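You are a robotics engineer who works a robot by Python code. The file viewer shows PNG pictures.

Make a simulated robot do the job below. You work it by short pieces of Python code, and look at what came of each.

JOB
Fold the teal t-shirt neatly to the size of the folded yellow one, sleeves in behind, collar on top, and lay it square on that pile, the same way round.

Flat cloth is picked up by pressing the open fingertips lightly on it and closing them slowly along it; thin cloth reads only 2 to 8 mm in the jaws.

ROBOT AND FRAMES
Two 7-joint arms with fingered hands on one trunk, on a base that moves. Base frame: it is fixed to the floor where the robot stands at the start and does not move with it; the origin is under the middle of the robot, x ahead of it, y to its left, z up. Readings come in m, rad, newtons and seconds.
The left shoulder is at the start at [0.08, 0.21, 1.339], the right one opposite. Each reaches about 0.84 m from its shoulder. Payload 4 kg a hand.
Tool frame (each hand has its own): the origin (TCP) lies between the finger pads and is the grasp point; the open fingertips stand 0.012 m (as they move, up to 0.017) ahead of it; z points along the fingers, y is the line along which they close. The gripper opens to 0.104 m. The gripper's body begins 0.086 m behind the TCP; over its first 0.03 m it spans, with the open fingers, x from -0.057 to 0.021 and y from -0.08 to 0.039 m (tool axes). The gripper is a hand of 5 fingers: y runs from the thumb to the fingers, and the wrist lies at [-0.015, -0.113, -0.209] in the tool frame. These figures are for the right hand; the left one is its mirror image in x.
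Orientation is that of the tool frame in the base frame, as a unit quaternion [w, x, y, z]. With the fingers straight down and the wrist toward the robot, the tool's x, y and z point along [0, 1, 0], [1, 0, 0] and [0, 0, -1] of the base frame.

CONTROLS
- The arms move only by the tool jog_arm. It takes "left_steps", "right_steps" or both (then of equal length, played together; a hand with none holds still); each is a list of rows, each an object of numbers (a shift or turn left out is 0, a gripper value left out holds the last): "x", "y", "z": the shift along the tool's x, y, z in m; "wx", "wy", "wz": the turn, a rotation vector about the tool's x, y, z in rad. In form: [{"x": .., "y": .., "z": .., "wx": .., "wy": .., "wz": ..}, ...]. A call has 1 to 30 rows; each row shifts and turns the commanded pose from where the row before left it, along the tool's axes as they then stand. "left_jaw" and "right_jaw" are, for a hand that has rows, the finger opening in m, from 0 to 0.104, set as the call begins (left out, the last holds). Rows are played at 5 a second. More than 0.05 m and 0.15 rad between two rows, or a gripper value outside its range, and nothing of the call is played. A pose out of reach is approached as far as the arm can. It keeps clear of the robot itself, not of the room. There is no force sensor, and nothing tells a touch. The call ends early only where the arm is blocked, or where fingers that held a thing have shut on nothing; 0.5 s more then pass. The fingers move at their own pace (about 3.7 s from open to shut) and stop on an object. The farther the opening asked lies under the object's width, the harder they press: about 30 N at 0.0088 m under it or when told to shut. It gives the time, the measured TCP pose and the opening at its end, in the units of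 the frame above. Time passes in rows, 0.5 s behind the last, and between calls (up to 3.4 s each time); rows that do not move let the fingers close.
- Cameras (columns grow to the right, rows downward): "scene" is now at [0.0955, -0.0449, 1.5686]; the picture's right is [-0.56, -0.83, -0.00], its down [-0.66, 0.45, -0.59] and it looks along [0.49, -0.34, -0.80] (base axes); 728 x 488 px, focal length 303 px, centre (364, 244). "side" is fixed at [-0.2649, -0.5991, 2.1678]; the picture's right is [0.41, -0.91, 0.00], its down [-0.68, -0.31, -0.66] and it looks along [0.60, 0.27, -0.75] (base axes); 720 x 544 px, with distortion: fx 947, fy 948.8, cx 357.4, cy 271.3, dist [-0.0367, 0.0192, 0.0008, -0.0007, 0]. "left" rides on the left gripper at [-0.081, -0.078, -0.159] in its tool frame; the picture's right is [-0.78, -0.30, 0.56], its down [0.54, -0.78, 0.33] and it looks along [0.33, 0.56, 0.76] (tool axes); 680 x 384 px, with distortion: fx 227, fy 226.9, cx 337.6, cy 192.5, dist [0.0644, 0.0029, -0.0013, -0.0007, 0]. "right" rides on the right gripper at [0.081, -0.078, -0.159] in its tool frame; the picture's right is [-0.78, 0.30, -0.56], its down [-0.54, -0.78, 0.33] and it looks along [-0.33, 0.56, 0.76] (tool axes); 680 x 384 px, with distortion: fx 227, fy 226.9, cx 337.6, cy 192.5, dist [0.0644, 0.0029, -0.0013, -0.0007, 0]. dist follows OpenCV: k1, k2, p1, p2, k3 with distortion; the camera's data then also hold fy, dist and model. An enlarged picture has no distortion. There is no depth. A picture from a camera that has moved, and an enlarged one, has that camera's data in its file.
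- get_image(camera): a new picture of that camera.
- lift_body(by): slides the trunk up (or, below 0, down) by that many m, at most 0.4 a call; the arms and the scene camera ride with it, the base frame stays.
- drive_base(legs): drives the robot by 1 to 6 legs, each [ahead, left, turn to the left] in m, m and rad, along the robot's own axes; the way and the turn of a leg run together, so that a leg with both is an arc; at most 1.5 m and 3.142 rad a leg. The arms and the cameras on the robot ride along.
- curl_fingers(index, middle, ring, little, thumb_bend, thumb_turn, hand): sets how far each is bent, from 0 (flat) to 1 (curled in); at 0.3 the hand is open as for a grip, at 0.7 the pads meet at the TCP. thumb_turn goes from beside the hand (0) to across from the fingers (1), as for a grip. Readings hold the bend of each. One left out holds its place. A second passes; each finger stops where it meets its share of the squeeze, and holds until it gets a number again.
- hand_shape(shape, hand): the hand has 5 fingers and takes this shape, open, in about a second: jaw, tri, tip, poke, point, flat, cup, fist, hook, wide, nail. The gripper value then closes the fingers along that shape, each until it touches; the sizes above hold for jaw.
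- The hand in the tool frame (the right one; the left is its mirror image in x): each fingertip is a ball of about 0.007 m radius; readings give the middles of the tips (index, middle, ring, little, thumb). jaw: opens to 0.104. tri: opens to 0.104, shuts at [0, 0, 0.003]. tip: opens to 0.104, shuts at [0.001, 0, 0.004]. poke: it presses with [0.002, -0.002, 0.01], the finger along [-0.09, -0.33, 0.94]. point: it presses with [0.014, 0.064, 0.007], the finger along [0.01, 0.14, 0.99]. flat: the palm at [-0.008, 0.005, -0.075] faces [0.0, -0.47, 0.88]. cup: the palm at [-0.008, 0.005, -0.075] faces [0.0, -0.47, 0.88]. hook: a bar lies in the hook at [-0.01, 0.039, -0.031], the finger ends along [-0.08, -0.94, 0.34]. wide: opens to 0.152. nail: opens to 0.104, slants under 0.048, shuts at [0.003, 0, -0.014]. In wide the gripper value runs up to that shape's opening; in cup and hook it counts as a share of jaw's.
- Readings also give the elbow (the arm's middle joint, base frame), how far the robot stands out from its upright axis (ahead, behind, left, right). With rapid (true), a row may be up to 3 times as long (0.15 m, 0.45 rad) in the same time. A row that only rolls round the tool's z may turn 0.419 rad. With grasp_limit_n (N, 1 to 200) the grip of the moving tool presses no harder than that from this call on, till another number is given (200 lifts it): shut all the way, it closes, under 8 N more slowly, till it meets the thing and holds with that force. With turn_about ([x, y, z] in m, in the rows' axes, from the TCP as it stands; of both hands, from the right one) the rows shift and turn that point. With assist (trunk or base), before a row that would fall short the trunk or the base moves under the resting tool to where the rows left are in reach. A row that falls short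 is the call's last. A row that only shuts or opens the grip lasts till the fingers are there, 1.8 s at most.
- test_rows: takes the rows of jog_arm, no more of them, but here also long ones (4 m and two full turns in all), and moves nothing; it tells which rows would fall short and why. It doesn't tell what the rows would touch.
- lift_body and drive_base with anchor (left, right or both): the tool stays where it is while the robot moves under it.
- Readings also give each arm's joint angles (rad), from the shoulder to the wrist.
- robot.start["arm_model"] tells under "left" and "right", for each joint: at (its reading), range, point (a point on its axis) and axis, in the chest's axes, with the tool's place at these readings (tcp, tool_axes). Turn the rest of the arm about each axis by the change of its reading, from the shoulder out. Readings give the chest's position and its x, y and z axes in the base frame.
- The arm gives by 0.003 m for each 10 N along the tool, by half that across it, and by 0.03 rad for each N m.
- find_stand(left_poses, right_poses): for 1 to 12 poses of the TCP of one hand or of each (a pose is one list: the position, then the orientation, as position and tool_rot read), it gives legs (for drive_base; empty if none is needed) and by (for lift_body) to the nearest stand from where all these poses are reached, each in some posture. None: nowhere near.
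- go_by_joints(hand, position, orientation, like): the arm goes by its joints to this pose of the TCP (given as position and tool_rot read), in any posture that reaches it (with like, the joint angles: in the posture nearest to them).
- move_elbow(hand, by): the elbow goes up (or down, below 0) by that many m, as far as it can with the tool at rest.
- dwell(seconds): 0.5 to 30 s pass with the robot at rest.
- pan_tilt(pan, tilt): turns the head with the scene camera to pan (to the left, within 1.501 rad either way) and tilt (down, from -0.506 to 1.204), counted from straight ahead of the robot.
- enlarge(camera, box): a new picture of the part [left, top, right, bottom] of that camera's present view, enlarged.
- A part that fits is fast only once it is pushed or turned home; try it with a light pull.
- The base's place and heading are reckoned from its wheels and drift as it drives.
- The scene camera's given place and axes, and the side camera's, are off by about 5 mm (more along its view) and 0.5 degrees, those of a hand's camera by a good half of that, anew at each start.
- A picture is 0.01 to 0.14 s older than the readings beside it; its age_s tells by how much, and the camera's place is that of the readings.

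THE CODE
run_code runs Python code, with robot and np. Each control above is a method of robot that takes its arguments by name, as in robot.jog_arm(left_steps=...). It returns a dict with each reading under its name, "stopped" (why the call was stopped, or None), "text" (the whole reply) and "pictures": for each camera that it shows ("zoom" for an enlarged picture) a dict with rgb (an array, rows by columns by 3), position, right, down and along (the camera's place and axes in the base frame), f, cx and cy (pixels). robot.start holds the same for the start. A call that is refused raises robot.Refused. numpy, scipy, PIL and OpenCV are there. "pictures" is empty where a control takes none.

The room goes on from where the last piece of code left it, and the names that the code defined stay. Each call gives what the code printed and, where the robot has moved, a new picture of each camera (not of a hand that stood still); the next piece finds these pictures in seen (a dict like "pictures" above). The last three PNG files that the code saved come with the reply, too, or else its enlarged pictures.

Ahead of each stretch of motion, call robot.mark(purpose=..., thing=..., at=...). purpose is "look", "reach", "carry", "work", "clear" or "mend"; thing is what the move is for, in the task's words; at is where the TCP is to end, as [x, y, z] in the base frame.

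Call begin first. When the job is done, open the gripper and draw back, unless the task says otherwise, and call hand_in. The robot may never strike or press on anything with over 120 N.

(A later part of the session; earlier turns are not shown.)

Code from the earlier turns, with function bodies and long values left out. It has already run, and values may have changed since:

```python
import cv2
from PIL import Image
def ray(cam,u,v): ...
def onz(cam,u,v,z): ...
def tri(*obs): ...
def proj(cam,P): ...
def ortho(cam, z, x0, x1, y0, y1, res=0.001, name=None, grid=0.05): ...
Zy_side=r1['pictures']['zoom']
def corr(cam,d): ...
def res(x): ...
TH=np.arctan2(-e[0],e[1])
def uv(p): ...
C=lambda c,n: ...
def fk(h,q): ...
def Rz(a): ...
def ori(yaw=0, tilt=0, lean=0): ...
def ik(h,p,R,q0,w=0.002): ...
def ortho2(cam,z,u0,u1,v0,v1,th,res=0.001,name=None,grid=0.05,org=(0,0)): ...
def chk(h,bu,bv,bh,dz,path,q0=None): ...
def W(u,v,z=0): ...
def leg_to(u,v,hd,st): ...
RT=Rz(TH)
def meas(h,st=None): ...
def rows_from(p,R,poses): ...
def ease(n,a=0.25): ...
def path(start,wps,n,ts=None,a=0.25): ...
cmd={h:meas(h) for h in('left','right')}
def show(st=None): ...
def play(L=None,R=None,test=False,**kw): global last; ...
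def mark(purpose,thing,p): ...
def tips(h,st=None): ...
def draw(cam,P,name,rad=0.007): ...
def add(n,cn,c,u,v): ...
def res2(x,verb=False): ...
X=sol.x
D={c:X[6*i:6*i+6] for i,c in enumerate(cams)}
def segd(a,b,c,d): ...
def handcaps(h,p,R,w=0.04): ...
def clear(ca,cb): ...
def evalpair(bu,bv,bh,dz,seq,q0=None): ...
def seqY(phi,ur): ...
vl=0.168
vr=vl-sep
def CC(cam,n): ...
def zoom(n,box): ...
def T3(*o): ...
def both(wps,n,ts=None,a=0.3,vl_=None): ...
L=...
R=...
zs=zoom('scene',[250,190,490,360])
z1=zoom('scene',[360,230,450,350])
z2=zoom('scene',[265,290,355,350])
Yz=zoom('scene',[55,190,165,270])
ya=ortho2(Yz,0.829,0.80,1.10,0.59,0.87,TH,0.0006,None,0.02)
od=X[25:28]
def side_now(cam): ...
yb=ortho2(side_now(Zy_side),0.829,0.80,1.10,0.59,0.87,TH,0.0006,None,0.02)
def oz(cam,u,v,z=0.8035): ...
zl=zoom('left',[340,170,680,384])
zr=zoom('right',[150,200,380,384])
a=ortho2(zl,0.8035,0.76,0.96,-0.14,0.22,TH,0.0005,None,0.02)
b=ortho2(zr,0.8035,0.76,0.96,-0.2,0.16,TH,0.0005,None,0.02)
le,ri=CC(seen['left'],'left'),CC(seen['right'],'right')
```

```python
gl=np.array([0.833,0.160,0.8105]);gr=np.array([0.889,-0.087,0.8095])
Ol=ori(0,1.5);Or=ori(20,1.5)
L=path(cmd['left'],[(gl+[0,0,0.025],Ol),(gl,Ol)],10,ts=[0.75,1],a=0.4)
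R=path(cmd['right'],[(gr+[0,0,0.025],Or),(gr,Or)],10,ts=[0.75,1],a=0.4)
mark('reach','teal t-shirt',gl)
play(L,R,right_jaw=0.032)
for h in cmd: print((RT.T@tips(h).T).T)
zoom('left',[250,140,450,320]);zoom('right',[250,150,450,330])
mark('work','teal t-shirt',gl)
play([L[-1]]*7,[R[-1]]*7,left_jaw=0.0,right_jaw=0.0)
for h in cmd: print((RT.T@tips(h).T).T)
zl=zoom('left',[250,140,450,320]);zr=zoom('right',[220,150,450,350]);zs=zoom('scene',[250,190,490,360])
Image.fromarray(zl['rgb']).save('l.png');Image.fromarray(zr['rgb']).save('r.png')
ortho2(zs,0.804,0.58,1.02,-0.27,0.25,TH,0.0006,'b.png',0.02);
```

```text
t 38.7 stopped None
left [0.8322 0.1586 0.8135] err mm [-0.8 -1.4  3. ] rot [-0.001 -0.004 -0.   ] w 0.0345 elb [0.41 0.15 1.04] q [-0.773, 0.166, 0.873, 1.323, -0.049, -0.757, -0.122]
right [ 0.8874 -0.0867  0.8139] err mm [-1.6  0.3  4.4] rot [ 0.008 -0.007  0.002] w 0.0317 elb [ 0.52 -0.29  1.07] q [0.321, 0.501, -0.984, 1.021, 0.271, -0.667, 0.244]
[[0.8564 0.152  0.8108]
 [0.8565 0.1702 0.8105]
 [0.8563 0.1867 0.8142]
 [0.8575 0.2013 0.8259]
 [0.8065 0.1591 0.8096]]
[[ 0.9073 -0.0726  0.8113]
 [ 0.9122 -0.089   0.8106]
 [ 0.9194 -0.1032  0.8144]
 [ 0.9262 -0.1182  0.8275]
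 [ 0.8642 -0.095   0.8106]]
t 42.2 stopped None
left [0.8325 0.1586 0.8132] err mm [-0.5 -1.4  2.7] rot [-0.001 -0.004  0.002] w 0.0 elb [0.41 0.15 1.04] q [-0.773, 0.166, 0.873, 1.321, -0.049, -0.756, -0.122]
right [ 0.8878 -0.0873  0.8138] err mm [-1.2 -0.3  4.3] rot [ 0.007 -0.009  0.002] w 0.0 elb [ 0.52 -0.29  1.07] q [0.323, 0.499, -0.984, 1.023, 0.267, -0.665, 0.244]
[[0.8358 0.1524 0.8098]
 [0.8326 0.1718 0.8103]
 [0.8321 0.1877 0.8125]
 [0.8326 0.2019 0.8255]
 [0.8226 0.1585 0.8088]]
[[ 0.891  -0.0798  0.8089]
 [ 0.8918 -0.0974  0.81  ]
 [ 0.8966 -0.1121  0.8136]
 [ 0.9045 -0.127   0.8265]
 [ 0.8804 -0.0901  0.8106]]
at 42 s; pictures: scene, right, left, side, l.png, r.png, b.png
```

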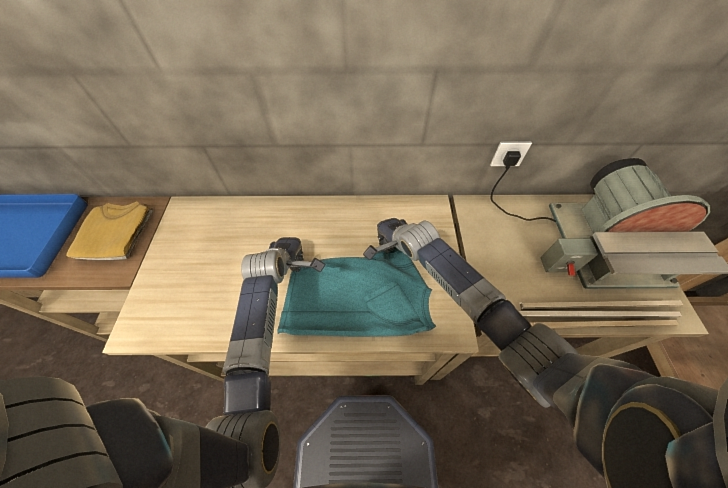

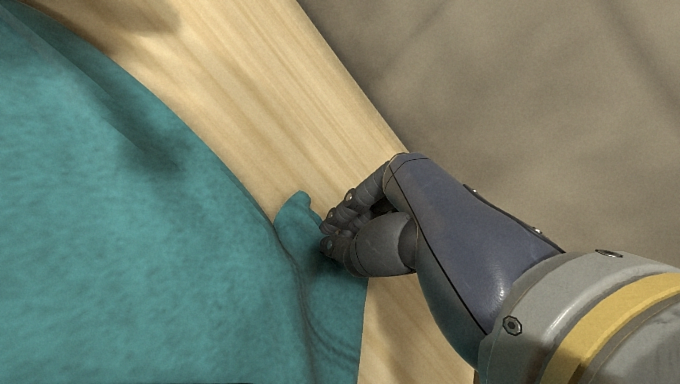

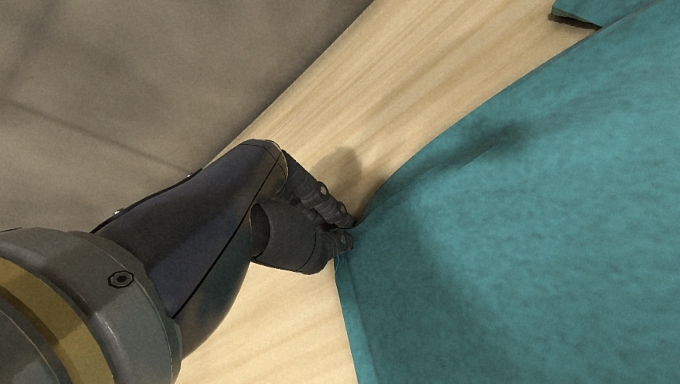

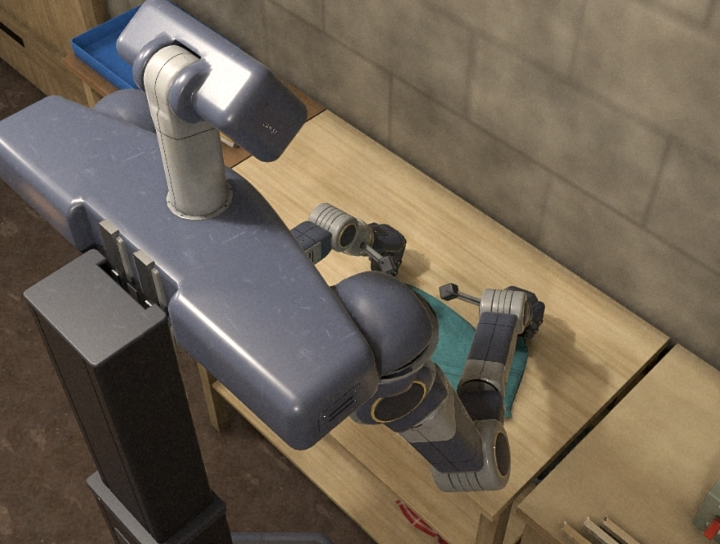

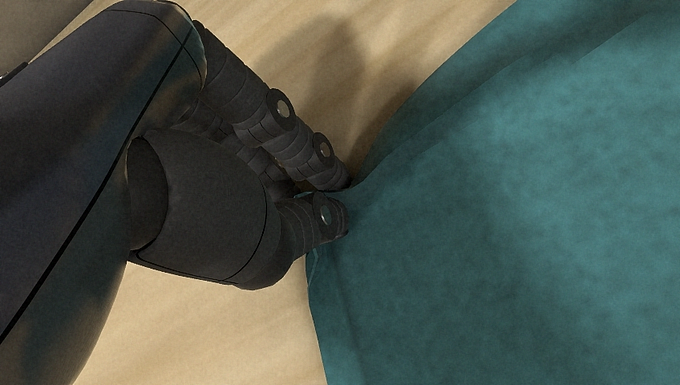

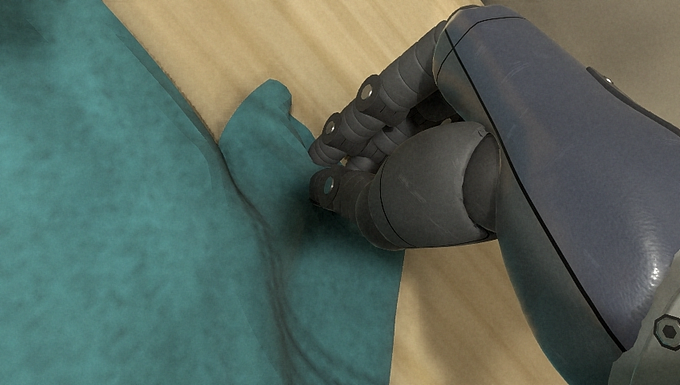

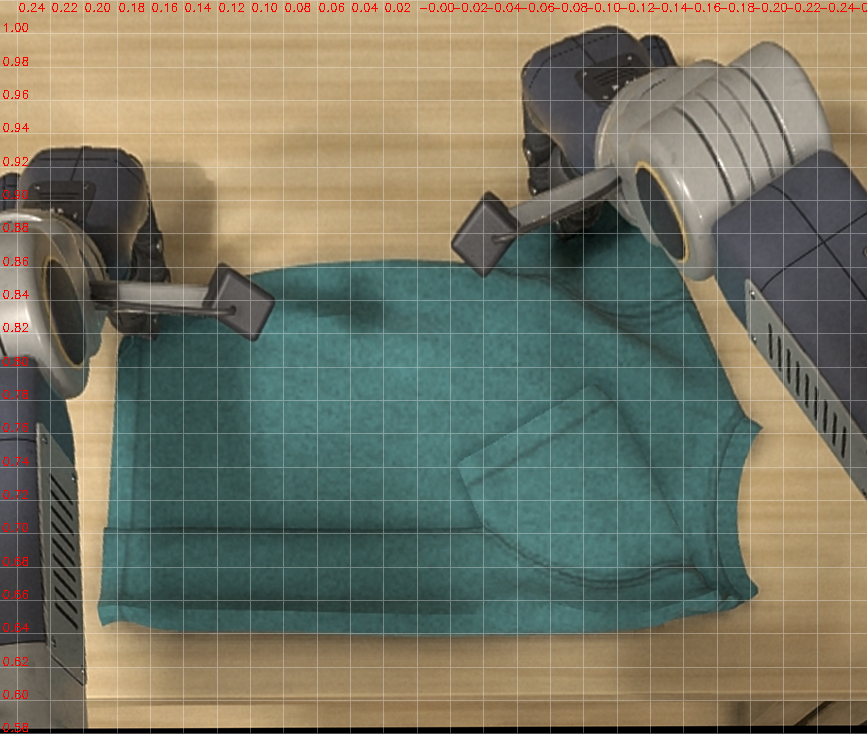

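```python
ts=[0.25,0.5,0.75,1]
L=path(cmd['left'],[((0.823,0.160,0.828),ori(0,8)),((0.810,0.160,0.838),ori(0,17)),((0.798,0.160,0.834),ori(-2,26)),((0.788,0.160,0.827),ori(-4,33))],18,ts=ts)
R=path(cmd['right'],[((0.853,-0.087,0.858),ori(16,8)),((0.808,-0.087,0.889),ori(10,17)),((0.762,-0.087,0.868),ori(5,26)),((0.726,-0.087,0.831),ori(0,33))],18,ts=ts)
print(min(clear(handcaps('left',*a,0),handcaps('right',*b,0)) for a,b in zip(L,R)))
mark('work','teal t-shirt',R[-1][0])
play(L,R)
zl=zoom('left',[250,60,680,330]);zr=zoom('right',[0,40,430,330]);zs=zoom('scene',[250,190,490,360])
Image.fromarray(zl['rgb']).save('l.png');Image.fromarray(zr['rgb']).save('r.png')
ortho2(zs,0.806,0.58,0.92,-0.27,0.25,TH,0.0006,'b.png',0.02);
```

```text
0.05940486405453696
t 47.4 stopped None
left [0.7871 0.1595 0.8262] err mm [-0.9 -0.5 -0.8] rot [0.003 0.003 0.004] w 0.0 elb [0.3  0.18 1.05] q [0.065, -0.26, -0.03, 1.379, -0.803, 0.143, 0.75]
right [ 0.7249 -0.0873  0.832 ] err mm [-1.1 -0.3  1. ] rot [ 0.005 -0.004  0.002] w 0.0 elb [ 0.28 -0.25  1.06] q [-0.028, -0.354, -0.482, 1.41, -1.862, -0.539, 1.918]
at 48 s; pictures: scene, right, left, side, l.png, r.png, b.png
```

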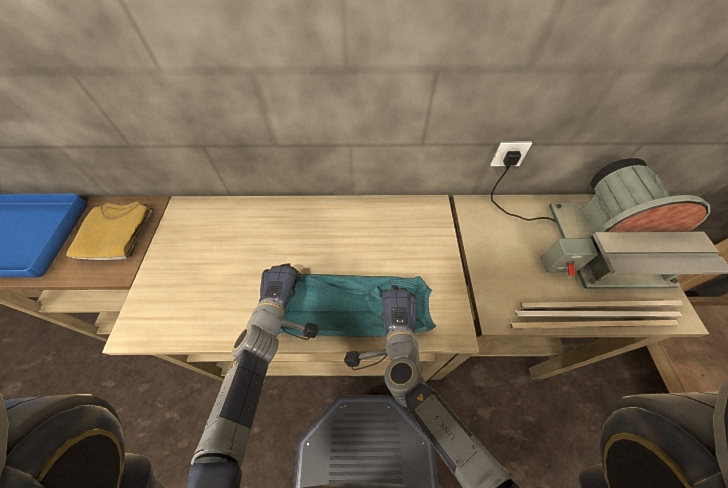

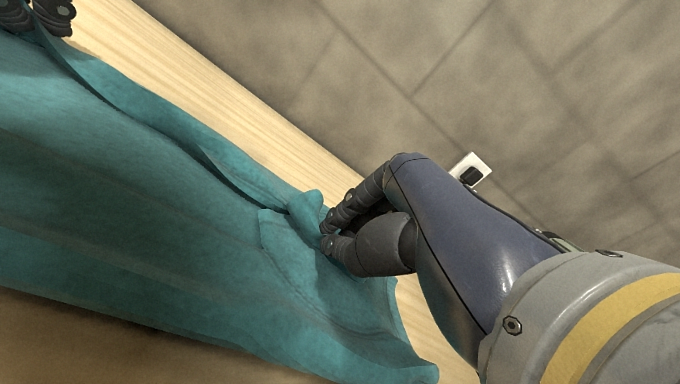

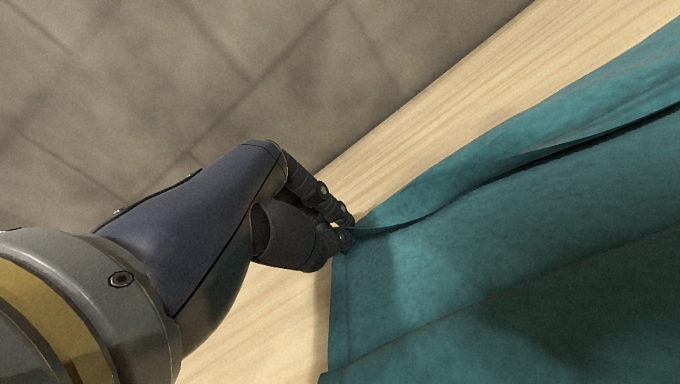

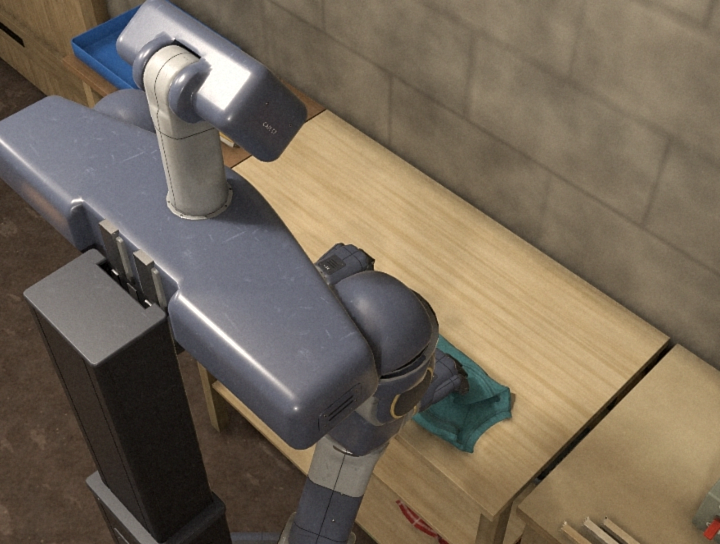

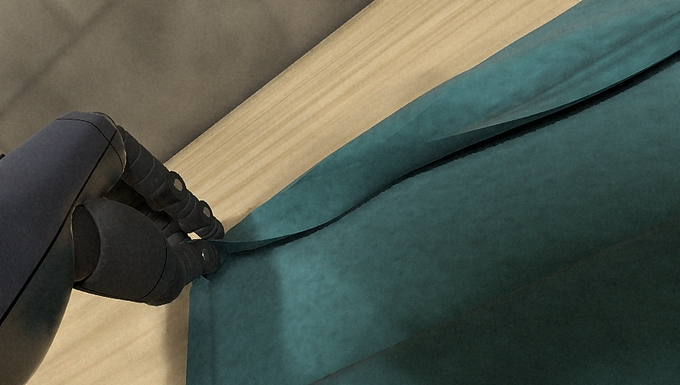

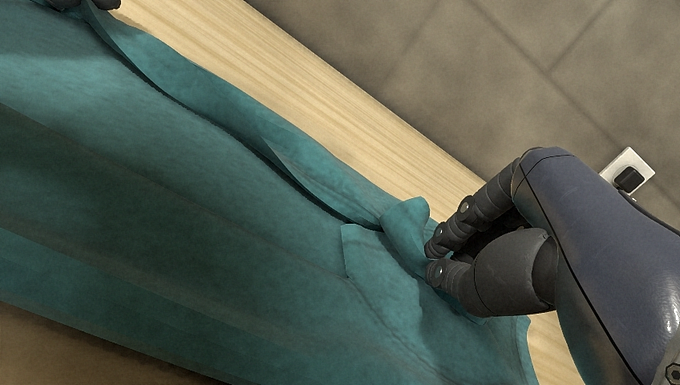

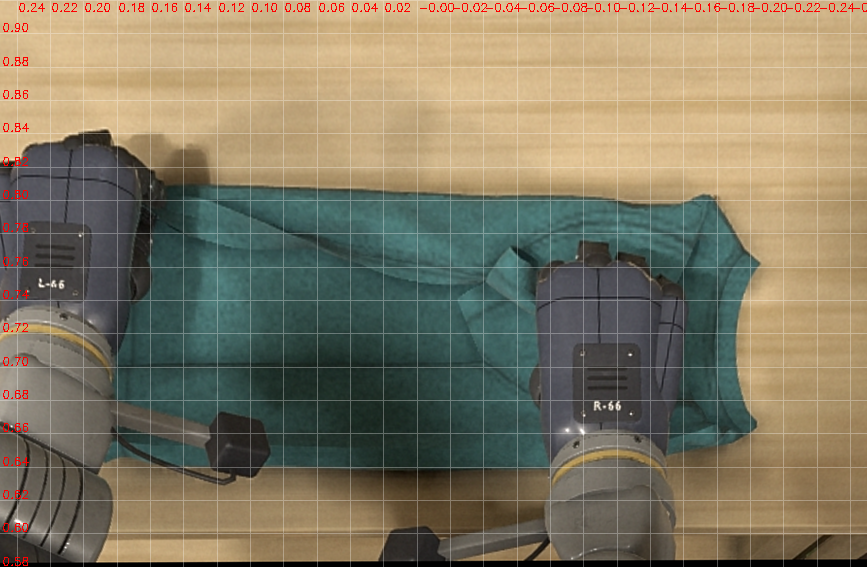

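```python
mark('work','teal t-shirt',(0.735,-0.087,0.829))
L=path(cmd['left'],[((0.788,0.160,0.826),ori(-4,33))],3,a=0)
R=path(cmd['right'],[((0.735,-0.087,0.829),ori(0,33))],3,a=0)
play(L,R)
mark('clear','teal t-shirt',(0.68,-0.15,0.92))
L=[L[-1]]*6+path(cmd['left'],[((0.765,0.162,0.838),ori(-4,32)),((0.735,0.19,0.88),ori(-12,22)),((0.72,0.25,0.93),ori(-30,8))],13,ts=[0.25,0.58,1])
R=[R[-1]]*6+path(cmd['right'],[((0.710,-0.087,0.842),ori(0,32)),((0.69,-0.11,0.89),ori(10,22)),((0.70,-0.17,0.96),ori(30,8))],13,ts=[0.25,0.58,1])
play(L,R,left_jaw=0.034,right_jaw=0.034)
zs=zoom('scene',[260,250,460,360])
ortho2(zs,0.806,0.58,0.92,-0.27,0.25,TH,0.0006,'b.png',0.02);Image.fromarray(zs['rgb']).save('s.png')
```

```text
t 49.4 stopped None
left [0.7868 0.1599 0.8252] err mm [-1.2 -0.1 -0.8] rot [-0.     0.003  0.004] w 0.0 elb [0.3  0.18 1.05] q [0.065, -0.26, -0.028, 1.375, -0.801, 0.147, 0.749]
right [ 0.733  -0.0876  0.83  ] err mm [-2.  -0.6  1. ] rot [ 0.002 -0.     0.003] w 0.0 elb [ 0.29 -0.25  1.06] q [-0.021, -0.33, -0.483, 1.393, -1.845, -0.531, 1.908]
t 54.8 stopped None
left [0.7193 0.2501 0.9286] err mm [-0.7  0.1 -1.4] rot [-0.005 -0.004  0.004] w 0.0354 elb [0.35 0.46 1.23] q [-1.473, -1.155, 0.974, 1.824, 1.199, -0.382, -0.295]
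right [ 0.6979 -0.1707  0.9607] err mm [-2.1 -0.7  0.7] rot [ 0.    -0.005  0.005] w 0.0359 elb [ 0.31 -0.37  1.09] q [-1.058, -0.52, 0.822, 2.114, 0.508, -0.946, -0.182]
at 55 s; pictures: scene, right, left, side, b.png, s.png
```

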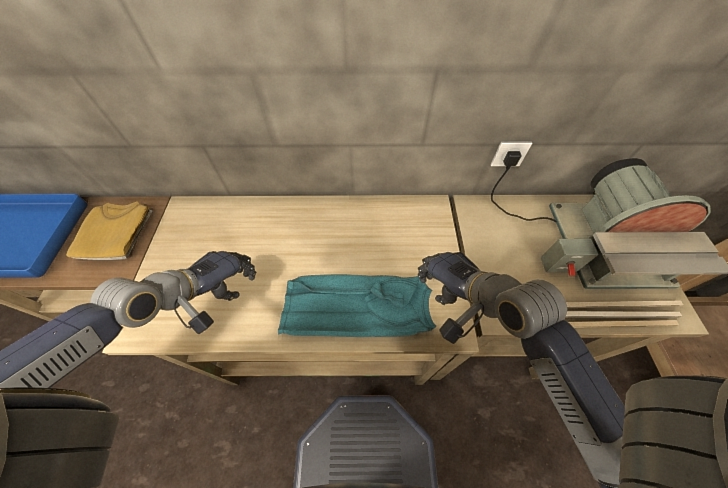

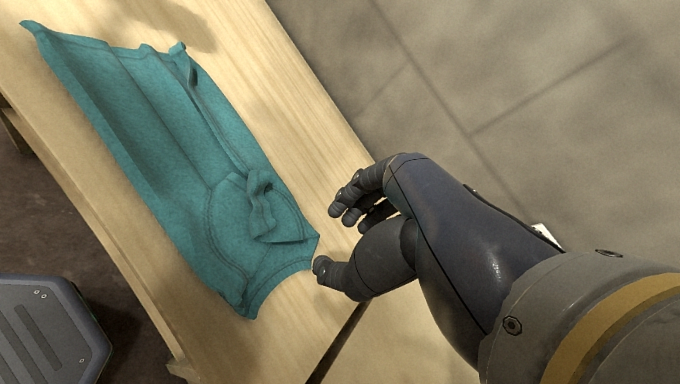

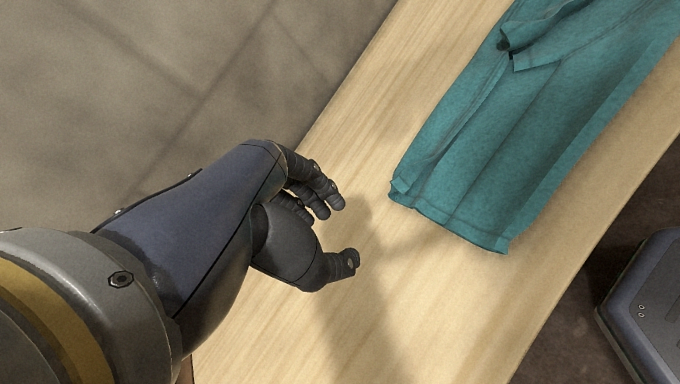

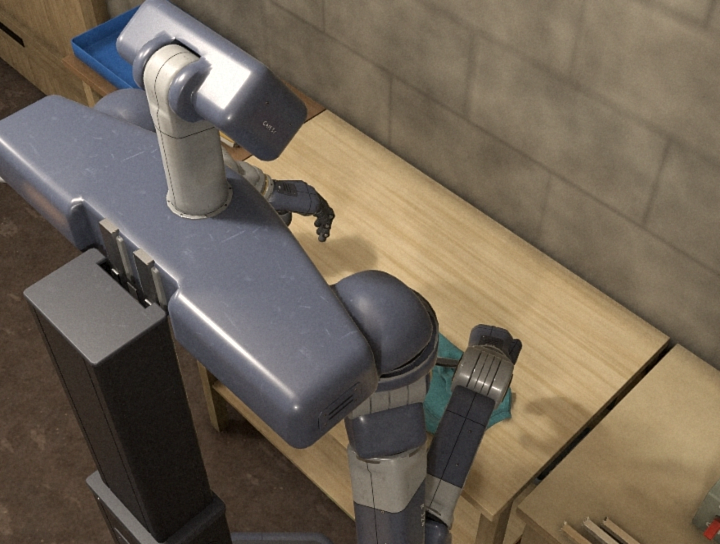

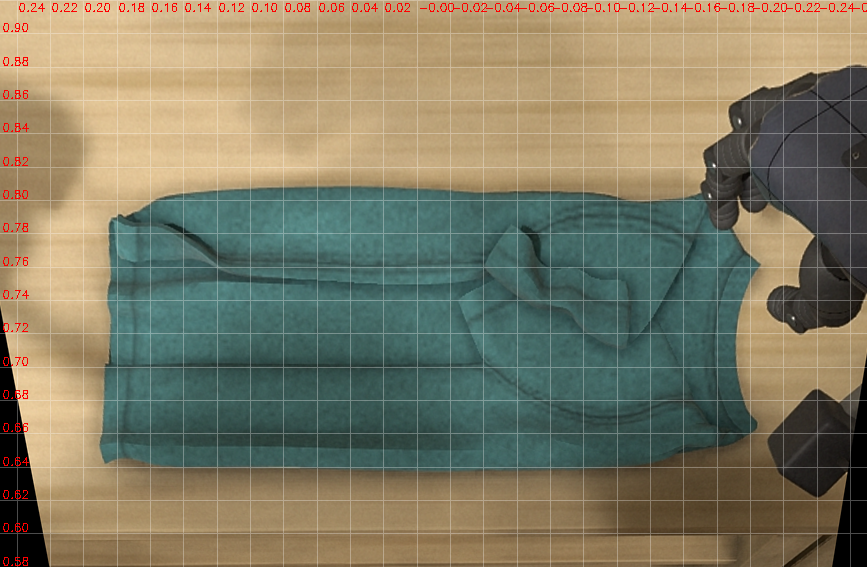

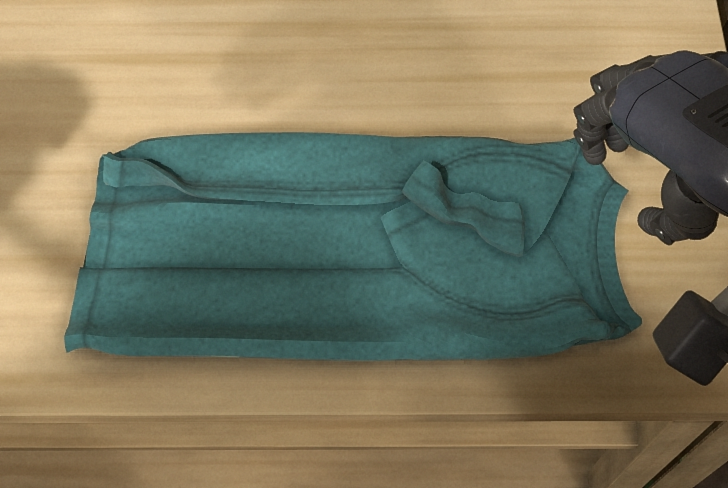

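```python
zr=zoom('right',[205,150,325,260]);zl=zoom('left',[375,140,525,265]);zl2=zoom('left',[470,0,600,90])
zs=zoom('scene',[350,268,440,335]);zr2=zoom('right',[130,25,230,110]);zs2=zoom('scene',[270,268,340,340])
def sheet(ims,name):
    ims=[cv2.resize((255*(i['rgb']/255.)**0.8).astype(np.uint8),(728,int(728*i['rgb'].shape[0]/i['rgb'].shape[1]))) if False else (255*(i['rgb']/255.)**0.8).astype(np.uint8) for i in ims]
    H=max(i.shape[0] for i in ims)
    Image.fromarray(np.hstack([np.pad(i,((0,H-i.shape[0]),(0,0),(0,0))) for i in ims])).save(name)
sheet([zr,zs],'a.png');sheet([zl,zr2],'b.png');sheet([zl2,zs2],'c.png')
```

```text
at 55 s; pictures: a.png, b.png, c.png
```

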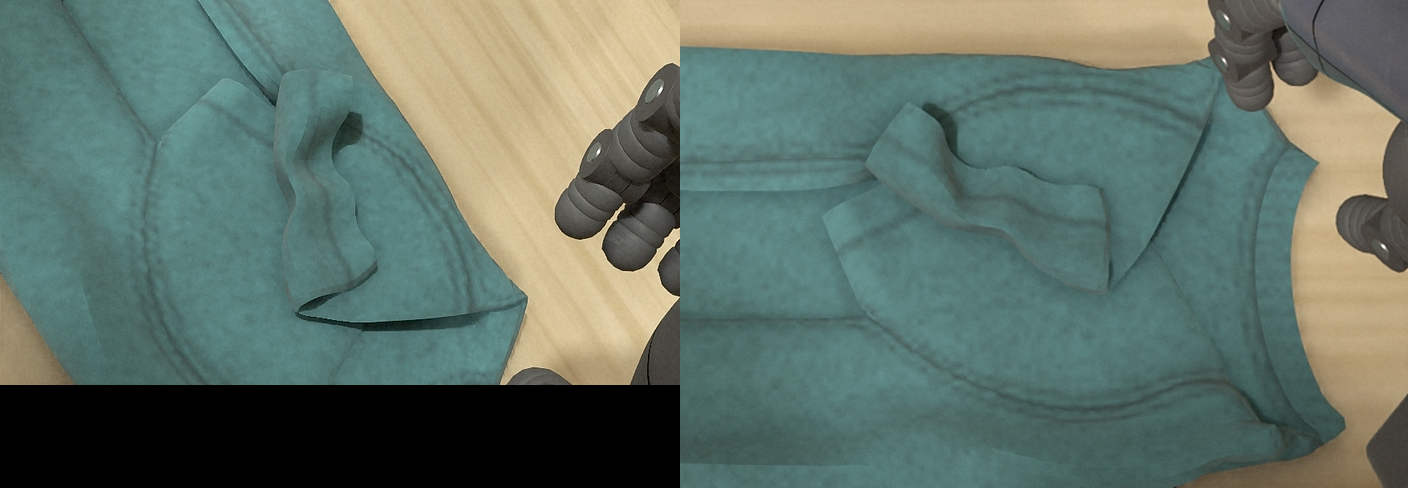

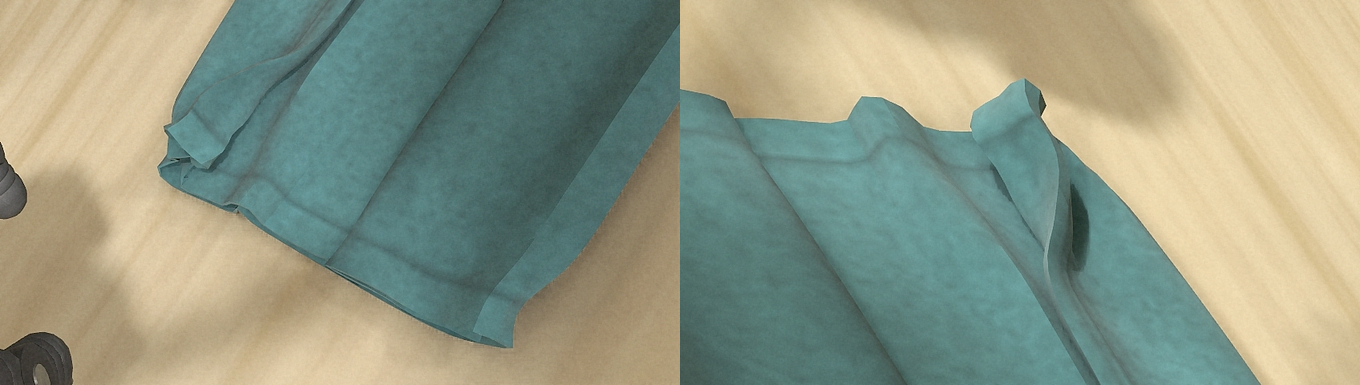

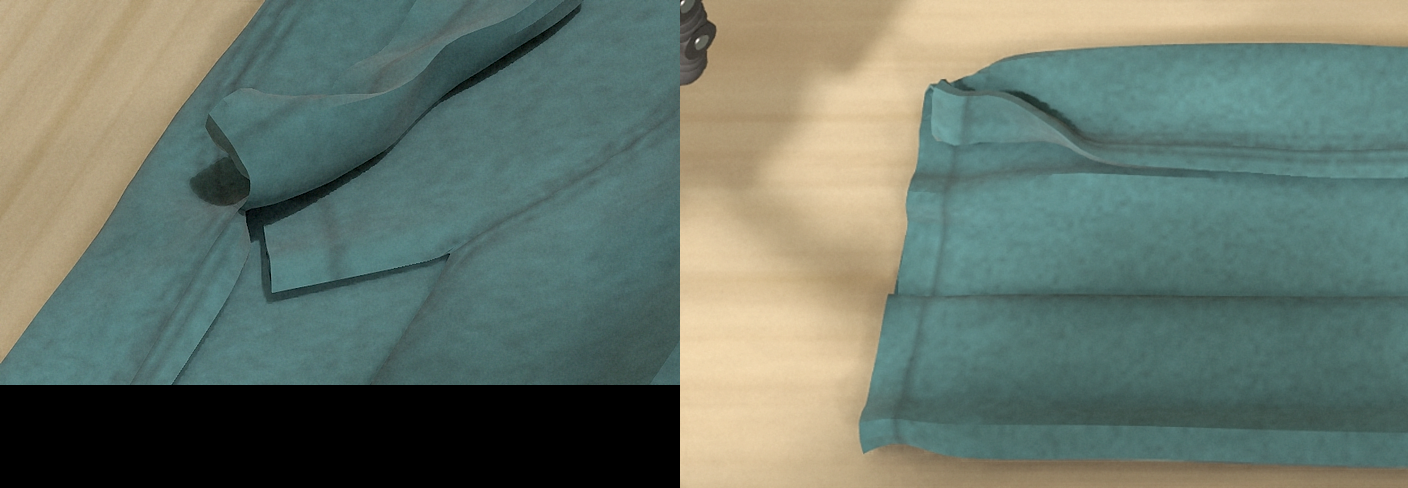

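```python
print('cuff inner',T3((zs,230,101),(zr,352,76),(zl2,207,120)))
print('cuff outer free',T3((zs,422,187),(zr,377,262)))
print('cuff outer fold',T3((zs,428,291),(zr,298,314),(zl2,580,5)))
print('cuff inner fold',T3((zs,186,160),(zr,277,95),(zl2,250,180)))
print('near sleeve inner',T3((zs,142,213),(zr,222,78),(zl2,272,293)))
print('near pit',T3((zs,186,318),(zr,158,140),(zl2,451,255)))
print('shoulder far',T3((zs,535,58),(zr,528,298)))
print('hem corner top',T3((zs2,265,80),(zr2,345,80),(zl,166,125)))
print('hem corner flap',T3((zs2,253,138),(zr2,292,113),(zl,207,167)))
print('hem ridge',T3((zs2,231,182),(zr2,186,97),(zl,240,207)))
print('hem near flap',T3((zs2,208,295),(zr2,52,118),(zl,325,265)))
print('hem near corner',T3((zs2,183,453),(zl,513,348),(CC(seen['right'],'right'),21,22)))
```

```text
cuff inner (array([ 0.7675, -0.0556,  0.8433]), [0.0006, 0.0004, 0.0002])
cuff outer free (array([ 0.7461, -0.1248,  0.8171]), [0.0006, 0.0006])
cuff outer fold (array([ 0.7106, -0.1257,  0.8083]), [0.0005, 0.0004, 0.0001])
cuff inner fold (array([ 0.7492, -0.0436,  0.8285]), [0.0038, 0.0061, 0.0037])
near sleeve inner (array([ 0.7385, -0.025 ,  0.8091]), [0.0011, 0.0009, 0.0003])
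near pit (array([ 0.7022, -0.0404,  0.8063]), [0.0006, 0.0003, 0.0003])
shoulder far (array([ 0.7992, -0.1723,  0.8167]), [0.002, 0.002])
hem corner top (array([0.7735, 0.1695, 0.8395]), [0.0021, 0.002, 0.0009])
hem corner flap (array([0.7594, 0.1745, 0.8208]), [0.0003, 0.0009, 0.0007])
hem ridge (array([0.7383, 0.1823, 0.817 ]), [0.0041, 0.0037, 0.0005])
hem near flap (array([0.7026, 0.1862, 0.803 ]), [0.0014, 0.0008, 0.001])
hem near corner (array([0.6391, 0.1838, 0.8176]), [0.0006, 0.0007, 0.0012])
at 55 s; pictures: none, as the robot has not moved
```

```python
def ftip(h,w): return np.array([(-0.0023 if h=='right' else 0.0023),w/2+0.0073,0.004])
def at_tip(h,w,p,R): return (np.array(p,float)-R@ftip(h,w),R)
w=0.06
Ol=ori(-10,-10);Or=ori(10,-10)
lw=[(0.80,0.165,0.885),(0.802,0.150,0.834)]
rw=[(0.785,-0.075,0.885),(0.791,-0.064,0.824)]
L=path(cmd['left'],[at_tip('left',w,p,Ol) for p in lw],12,ts=[0.62,1]);R=path(cmd['right'],[at_tip('right',w,p,Or) for p in rw],12,ts=[0.62,1])
lw=[(0.772,0.152,0.832),(0.753,0.155,0.825),(0.738,0.157,0.8165)]
rw=[(0.755,-0.069,0.8215),(0.72,-0.08,0.820),(0.688,-0.085,0.818)]
L2=path(L[-1],[at_tip('left',w,p,Ol) for p in lw],14,ts=[0.33,0.66,1]);R2=path(R[-1],[at_tip('right',w,p,Or) for p in rw],14,ts=[0.33,0.66,1])
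print(min(clear(handcaps('left',*a,w),handcaps('right',*b,w)) for a,b in zip(L+L2,R+R2)))
play(L+L2,R+R2,test=True)
mark('mend','teal t-shirt',R2[-1][0])
play(L+L2,R+R2,left_jaw=w,right_jaw=w)
for h in cmd: print((RT.T@tips(h).T).T)
zl=zoom('left',[250,60,680,330]);zr=zoom('right',[100,80,430,330]);zs=zoom('scene',[260,250,460,360])
```

```text
0.02891323208781622
every row is in reach
left fingertips at the last pose, as now bent (base frame): [[0.728, -0.126, 0.818], [0.737, -0.112, 0.818], [0.747, -0.098, 0.822], [0.757, -0.088, 0.834], [0.69, -0.096, 0.828]]
right fingertips at the last pose, as now bent (base frame): [[0.596, -0.322, 0.821], [0.593, -0.338, 0.821], [0.59, -0.355, 0.825], [0.591, -0.371, 0.836], [0.548, -0.318, 0.83]]
t 61.9 stopped None
left [0.7013 0.1602 0.8263] err mm [-0.8 -0.8 -0.6] rot [-0.005 -0.001 -0.   ] w 0.0582 elb [0.34 0.27 1.06] q [-1.126, -0.307, 0.866, 1.691, 0.194, -1.018, 0.093]
right [ 0.651  -0.0901  0.8291] err mm [-1.1 -1.1  0.7] rot [-0.    -0.006  0.005] w 0.059 elb [ 0.37 -0.33  1.06] q [-1.332, -0.291, 0.56, 1.749, -0.145, -1.119, 0.691]
[[0.7353 0.1481 0.8165]
 [0.738  0.1649 0.8161]
 [0.7433 0.1812 0.8193]
 [0.7498 0.1951 0.8313]
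 [0.6638 0.1669 0.8299]]
[[ 0.6837 -0.0774  0.8188]
 [ 0.688  -0.0944  0.8195]
 [ 0.6934 -0.1115  0.8221]
 [ 0.6993 -0.1245  0.8337]
 [ 0.6142 -0.0964  0.8324]]
at 62 s; pictures: scene, right, left, side, 091_zoom.png, 092_zoom.png, 093_zoom.png
```

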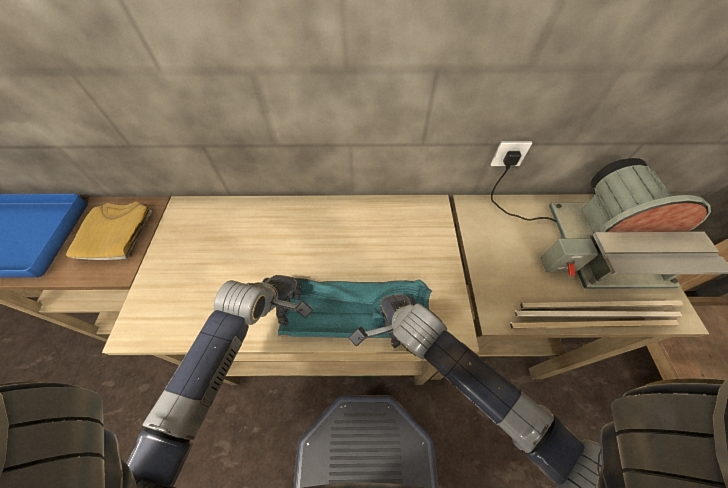

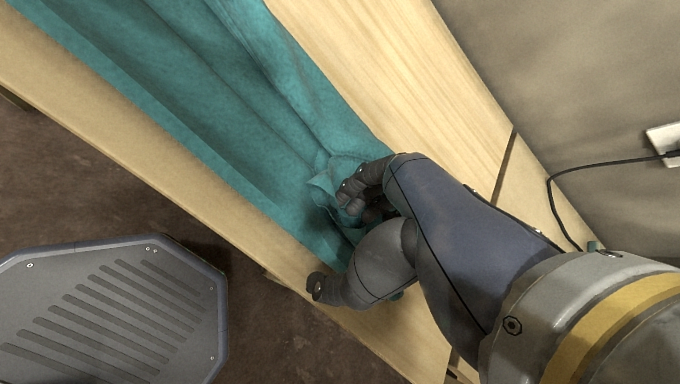

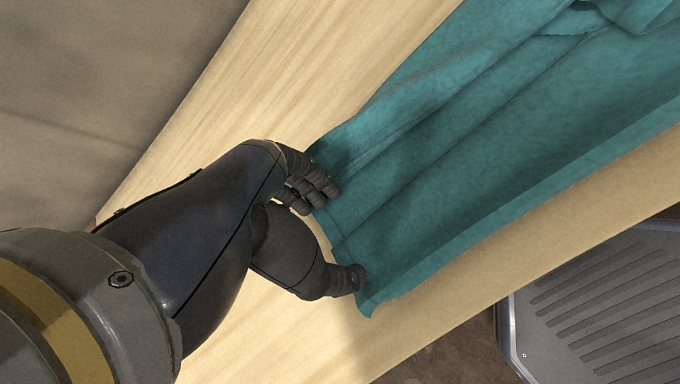

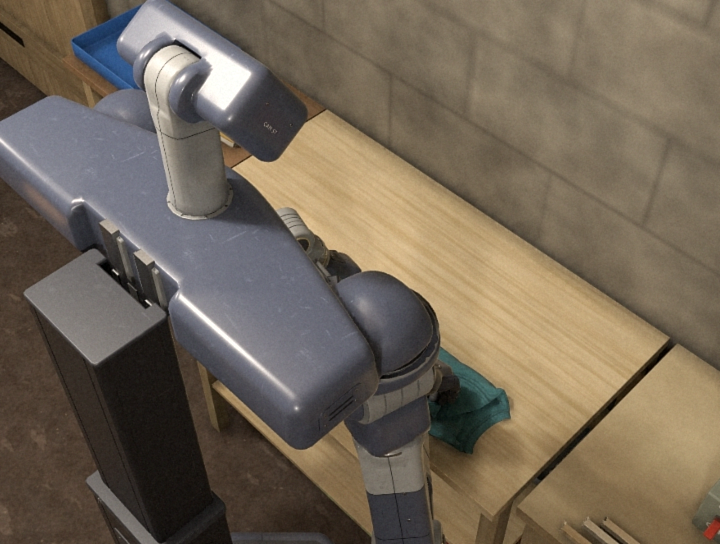

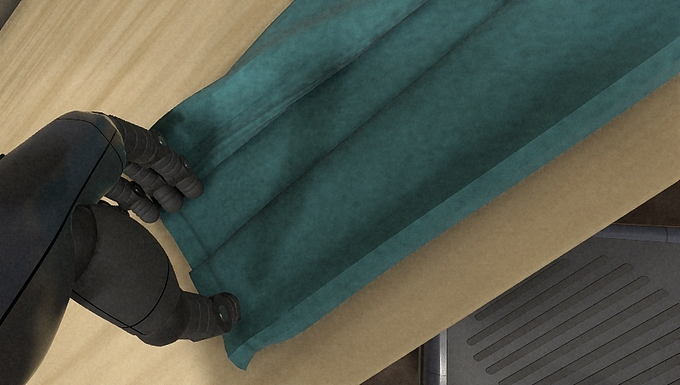

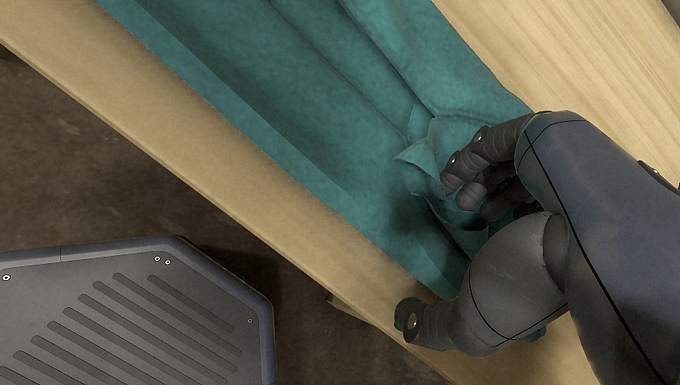

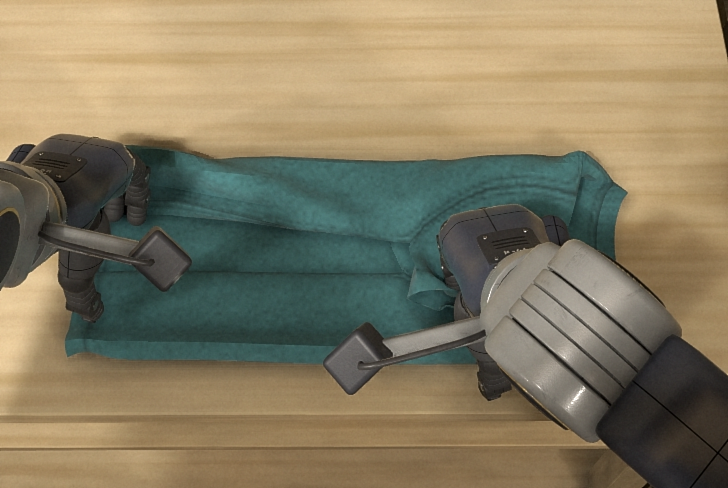

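```python
ortho2(zs,0.806,0.58,0.92,-0.27,0.25,TH,0.0006,'b.png',0.02)
zr=zoom('right',[260,110,420,290]);zl=zoom('left',[470,0,680,110]);zs2=zoom('scene',[340,268,440,345]);zd=zoom('side',[420,330,530,470])
sheet([zr,zl],'a.png');sheet([zs2,zd],'c.png')
```

```text
at 62 s; pictures: b.png, a.png, c.png
```

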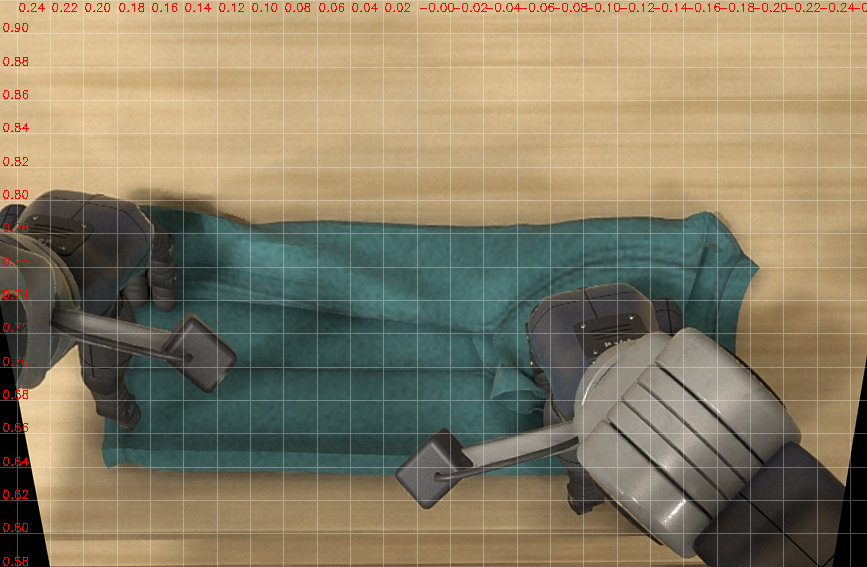

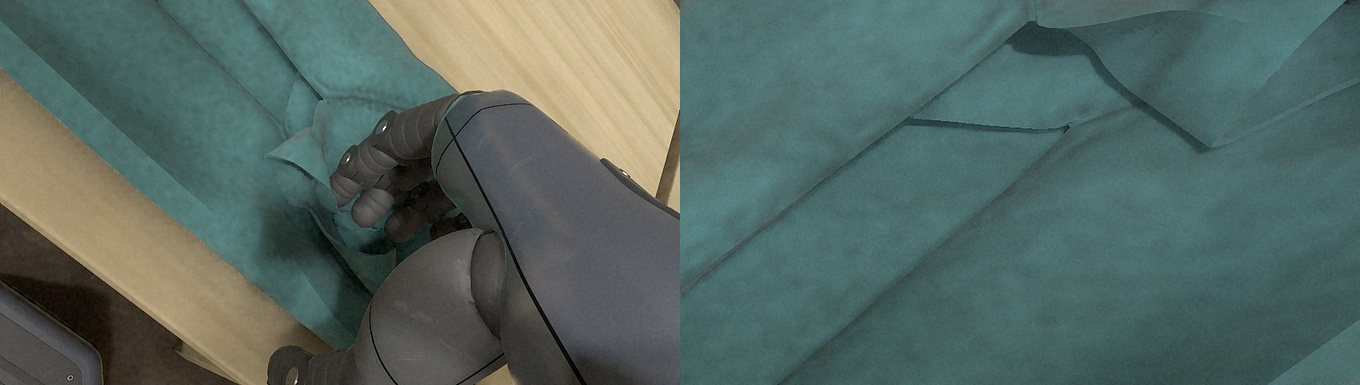

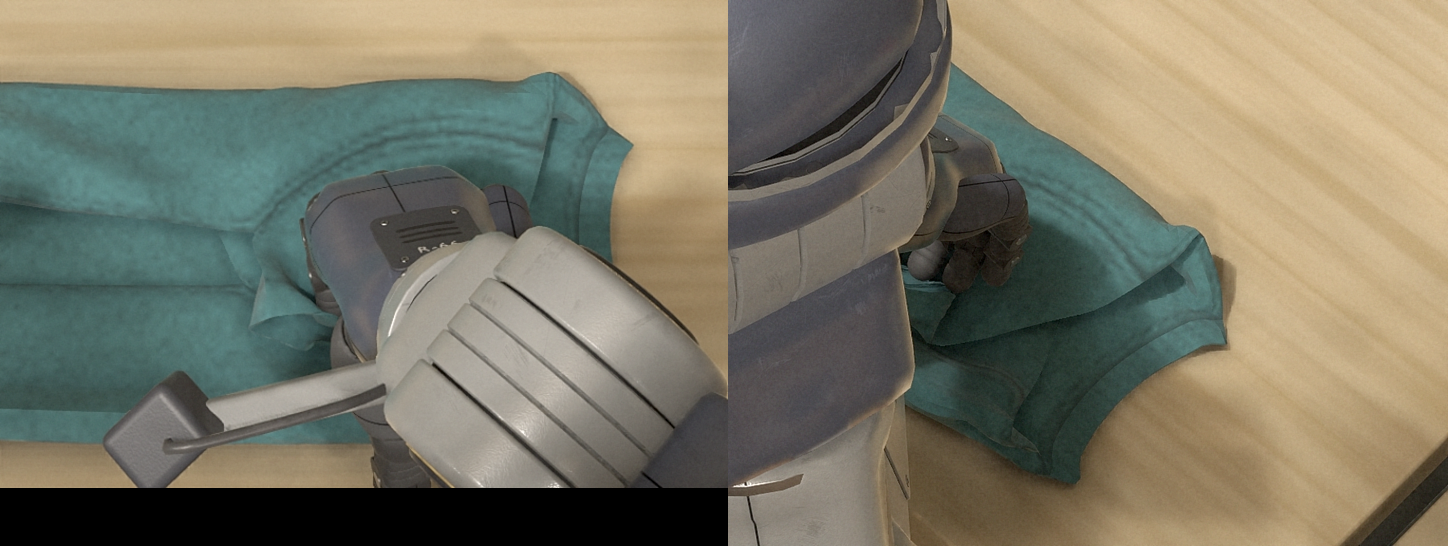

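```python
zdn=side_now(robot.enlarge(camera='side',box=[420,330,530,470])['pictures']['zoom'])
print('inner corner',T3((zr,266,156),(zs2,250,327),(zl,530,149)))
print('inner fold',T3((zr,312,126),(zs2,262,275),(zl,400,35)))
print('pit',T3((zr,320,99),(zs2,252,233),(zl,352,22)))
print('outer corner',T3((zr,395,250),(zdn,224,290)))
for z in(0.81,0.82,0.83,0.84): print(z,oz(zdn,224,290,z),oz(zdn,204,345,z),oz(zr,360,255,z),oz(zr,330,222,z))
zr3=zoom('right',[300,160,390,260]);Image.fromarray((255*(zr3['rgb']/255.)**0.6).astype(np.uint8)).save('a.png')
```

```text
inner corner (array([ 0.6779, -0.0443,  0.8111]), [0.0003, 0.001, 0.0007])
inner fold (array([ 0.7031, -0.05  ,  0.8144]), [0.0011, 0.0038, 0.0042])
pit (array([ 0.7138, -0.0455,  0.8194]), [0.0011, 0.001, 0.0005])
outer corner (array([ 0.6825, -0.1133,  0.8249]), [0.0016, 0.0016])
0.81 [ 0.6921 -0.107   0.81  ] [ 0.6653 -0.12    0.81  ] [ 0.6742 -0.1068  0.81  ] [ 0.676  -0.0856  0.81  ]
0.82 [ 0.6868 -0.111   0.82  ] [ 0.6603 -0.1239  0.82  ] [ 0.6696 -0.1021  0.82  ] [ 0.6713 -0.082   0.82  ]
0.83 [ 0.6815 -0.115   0.83  ] [ 0.6552 -0.1278  0.83  ] [ 0.665  -0.0974  0.83  ] [ 0.6667 -0.0784  0.83  ]
0.84 [ 0.6763 -0.119   0.84  ] [ 0.6501 -0.1317  0.84  ] [ 0.6604 -0.0927  0.84  ] [ 0.662  -0.0748  0.84  ]
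at 62 s; pictures: a.png
```

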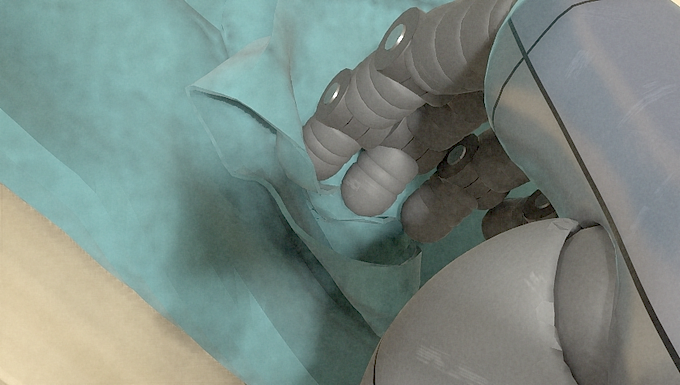

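```python
p0,R0_=cmd['right']
mark('mend','teal t-shirt',p0+R0_[:,1]*0.031)
Rr=[(p0+R0_[:,1]*0.032*min(1,(i+1)/10.),R0_) for i in range(13)]
play(None,Rr,right_jaw=0.0)
print((RT.T@tips('right').T).T)
zr0=zoom('right',[260,140,420,300])
mark('mend','teal t-shirt',(0.76,-0.085,0.875))
Rr=path(cmd['right'],[((0.715,-0.085,0.853),ori(8,-4)),((0.76,-0.085,0.875),ori(6,3))],10)
play(None,Rr)
zr=zoom('right',[100,80,450,384]);zs=zoom('scene',[260,250,460,360]);zl=zoom('left',[380,0,680,200])
sheet([zr0,zr],'a.png');Image.fromarray(zl['rgb']).save('c.png')
ortho2(zs,0.806,0.58,0.92,-0.27,0.25,TH,0.0006,'b.png',0.02);
```

```text
t 65.1 stopped None
left [0.7014 0.1604 0.8262] err mm [-0.7 -0.6 -0.7] rot [-0.005 -0.001 -0.   ] w 0.0582 elb [0.34 0.27 1.06] q [-1.126, -0.307, 0.866, 1.691, 0.194, -1.018, 0.093]
right [ 0.6821 -0.0842  0.8231] err mm [-1.1 -0.6  0.2] rot [ 0.001 -0.004  0.006] w 0.0 elb [ 0.37 -0.3   1.05] q [-1.306, -0.173, 0.654, 1.653, -0.136, -1.1, 0.548]
[[ 0.6852 -0.0766  0.8173]
 [ 0.682  -0.0962  0.82  ]
 [ 0.6867 -0.1115  0.8223]
 [ 0.6931 -0.125   0.8347]
 [ 0.6753 -0.0857  0.8198]]
t 67.8 stopped None
left [0.7014 0.1604 0.8262] err mm [-0.7 -0.6 -0.7] rot [-0.005 -0.001 -0.   ] w 0.0582 elb [0.34 0.27 1.06] q [-1.126, -0.307, 0.866, 1.693, 0.194, -1.018, 0.093]
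right [ 0.7584 -0.0856  0.8757] err mm [-1.6 -0.6  0.7] rot [ 0.008 -0.003 -0.   ] w 0.0 elb [ 0.38 -0.27  1.04] q [-1.234, -0.068, 0.719, 1.684, -0.272, -0.997, 0.513]
at 68 s; pictures: scene, right, side, a.png, c.png, b.png
```

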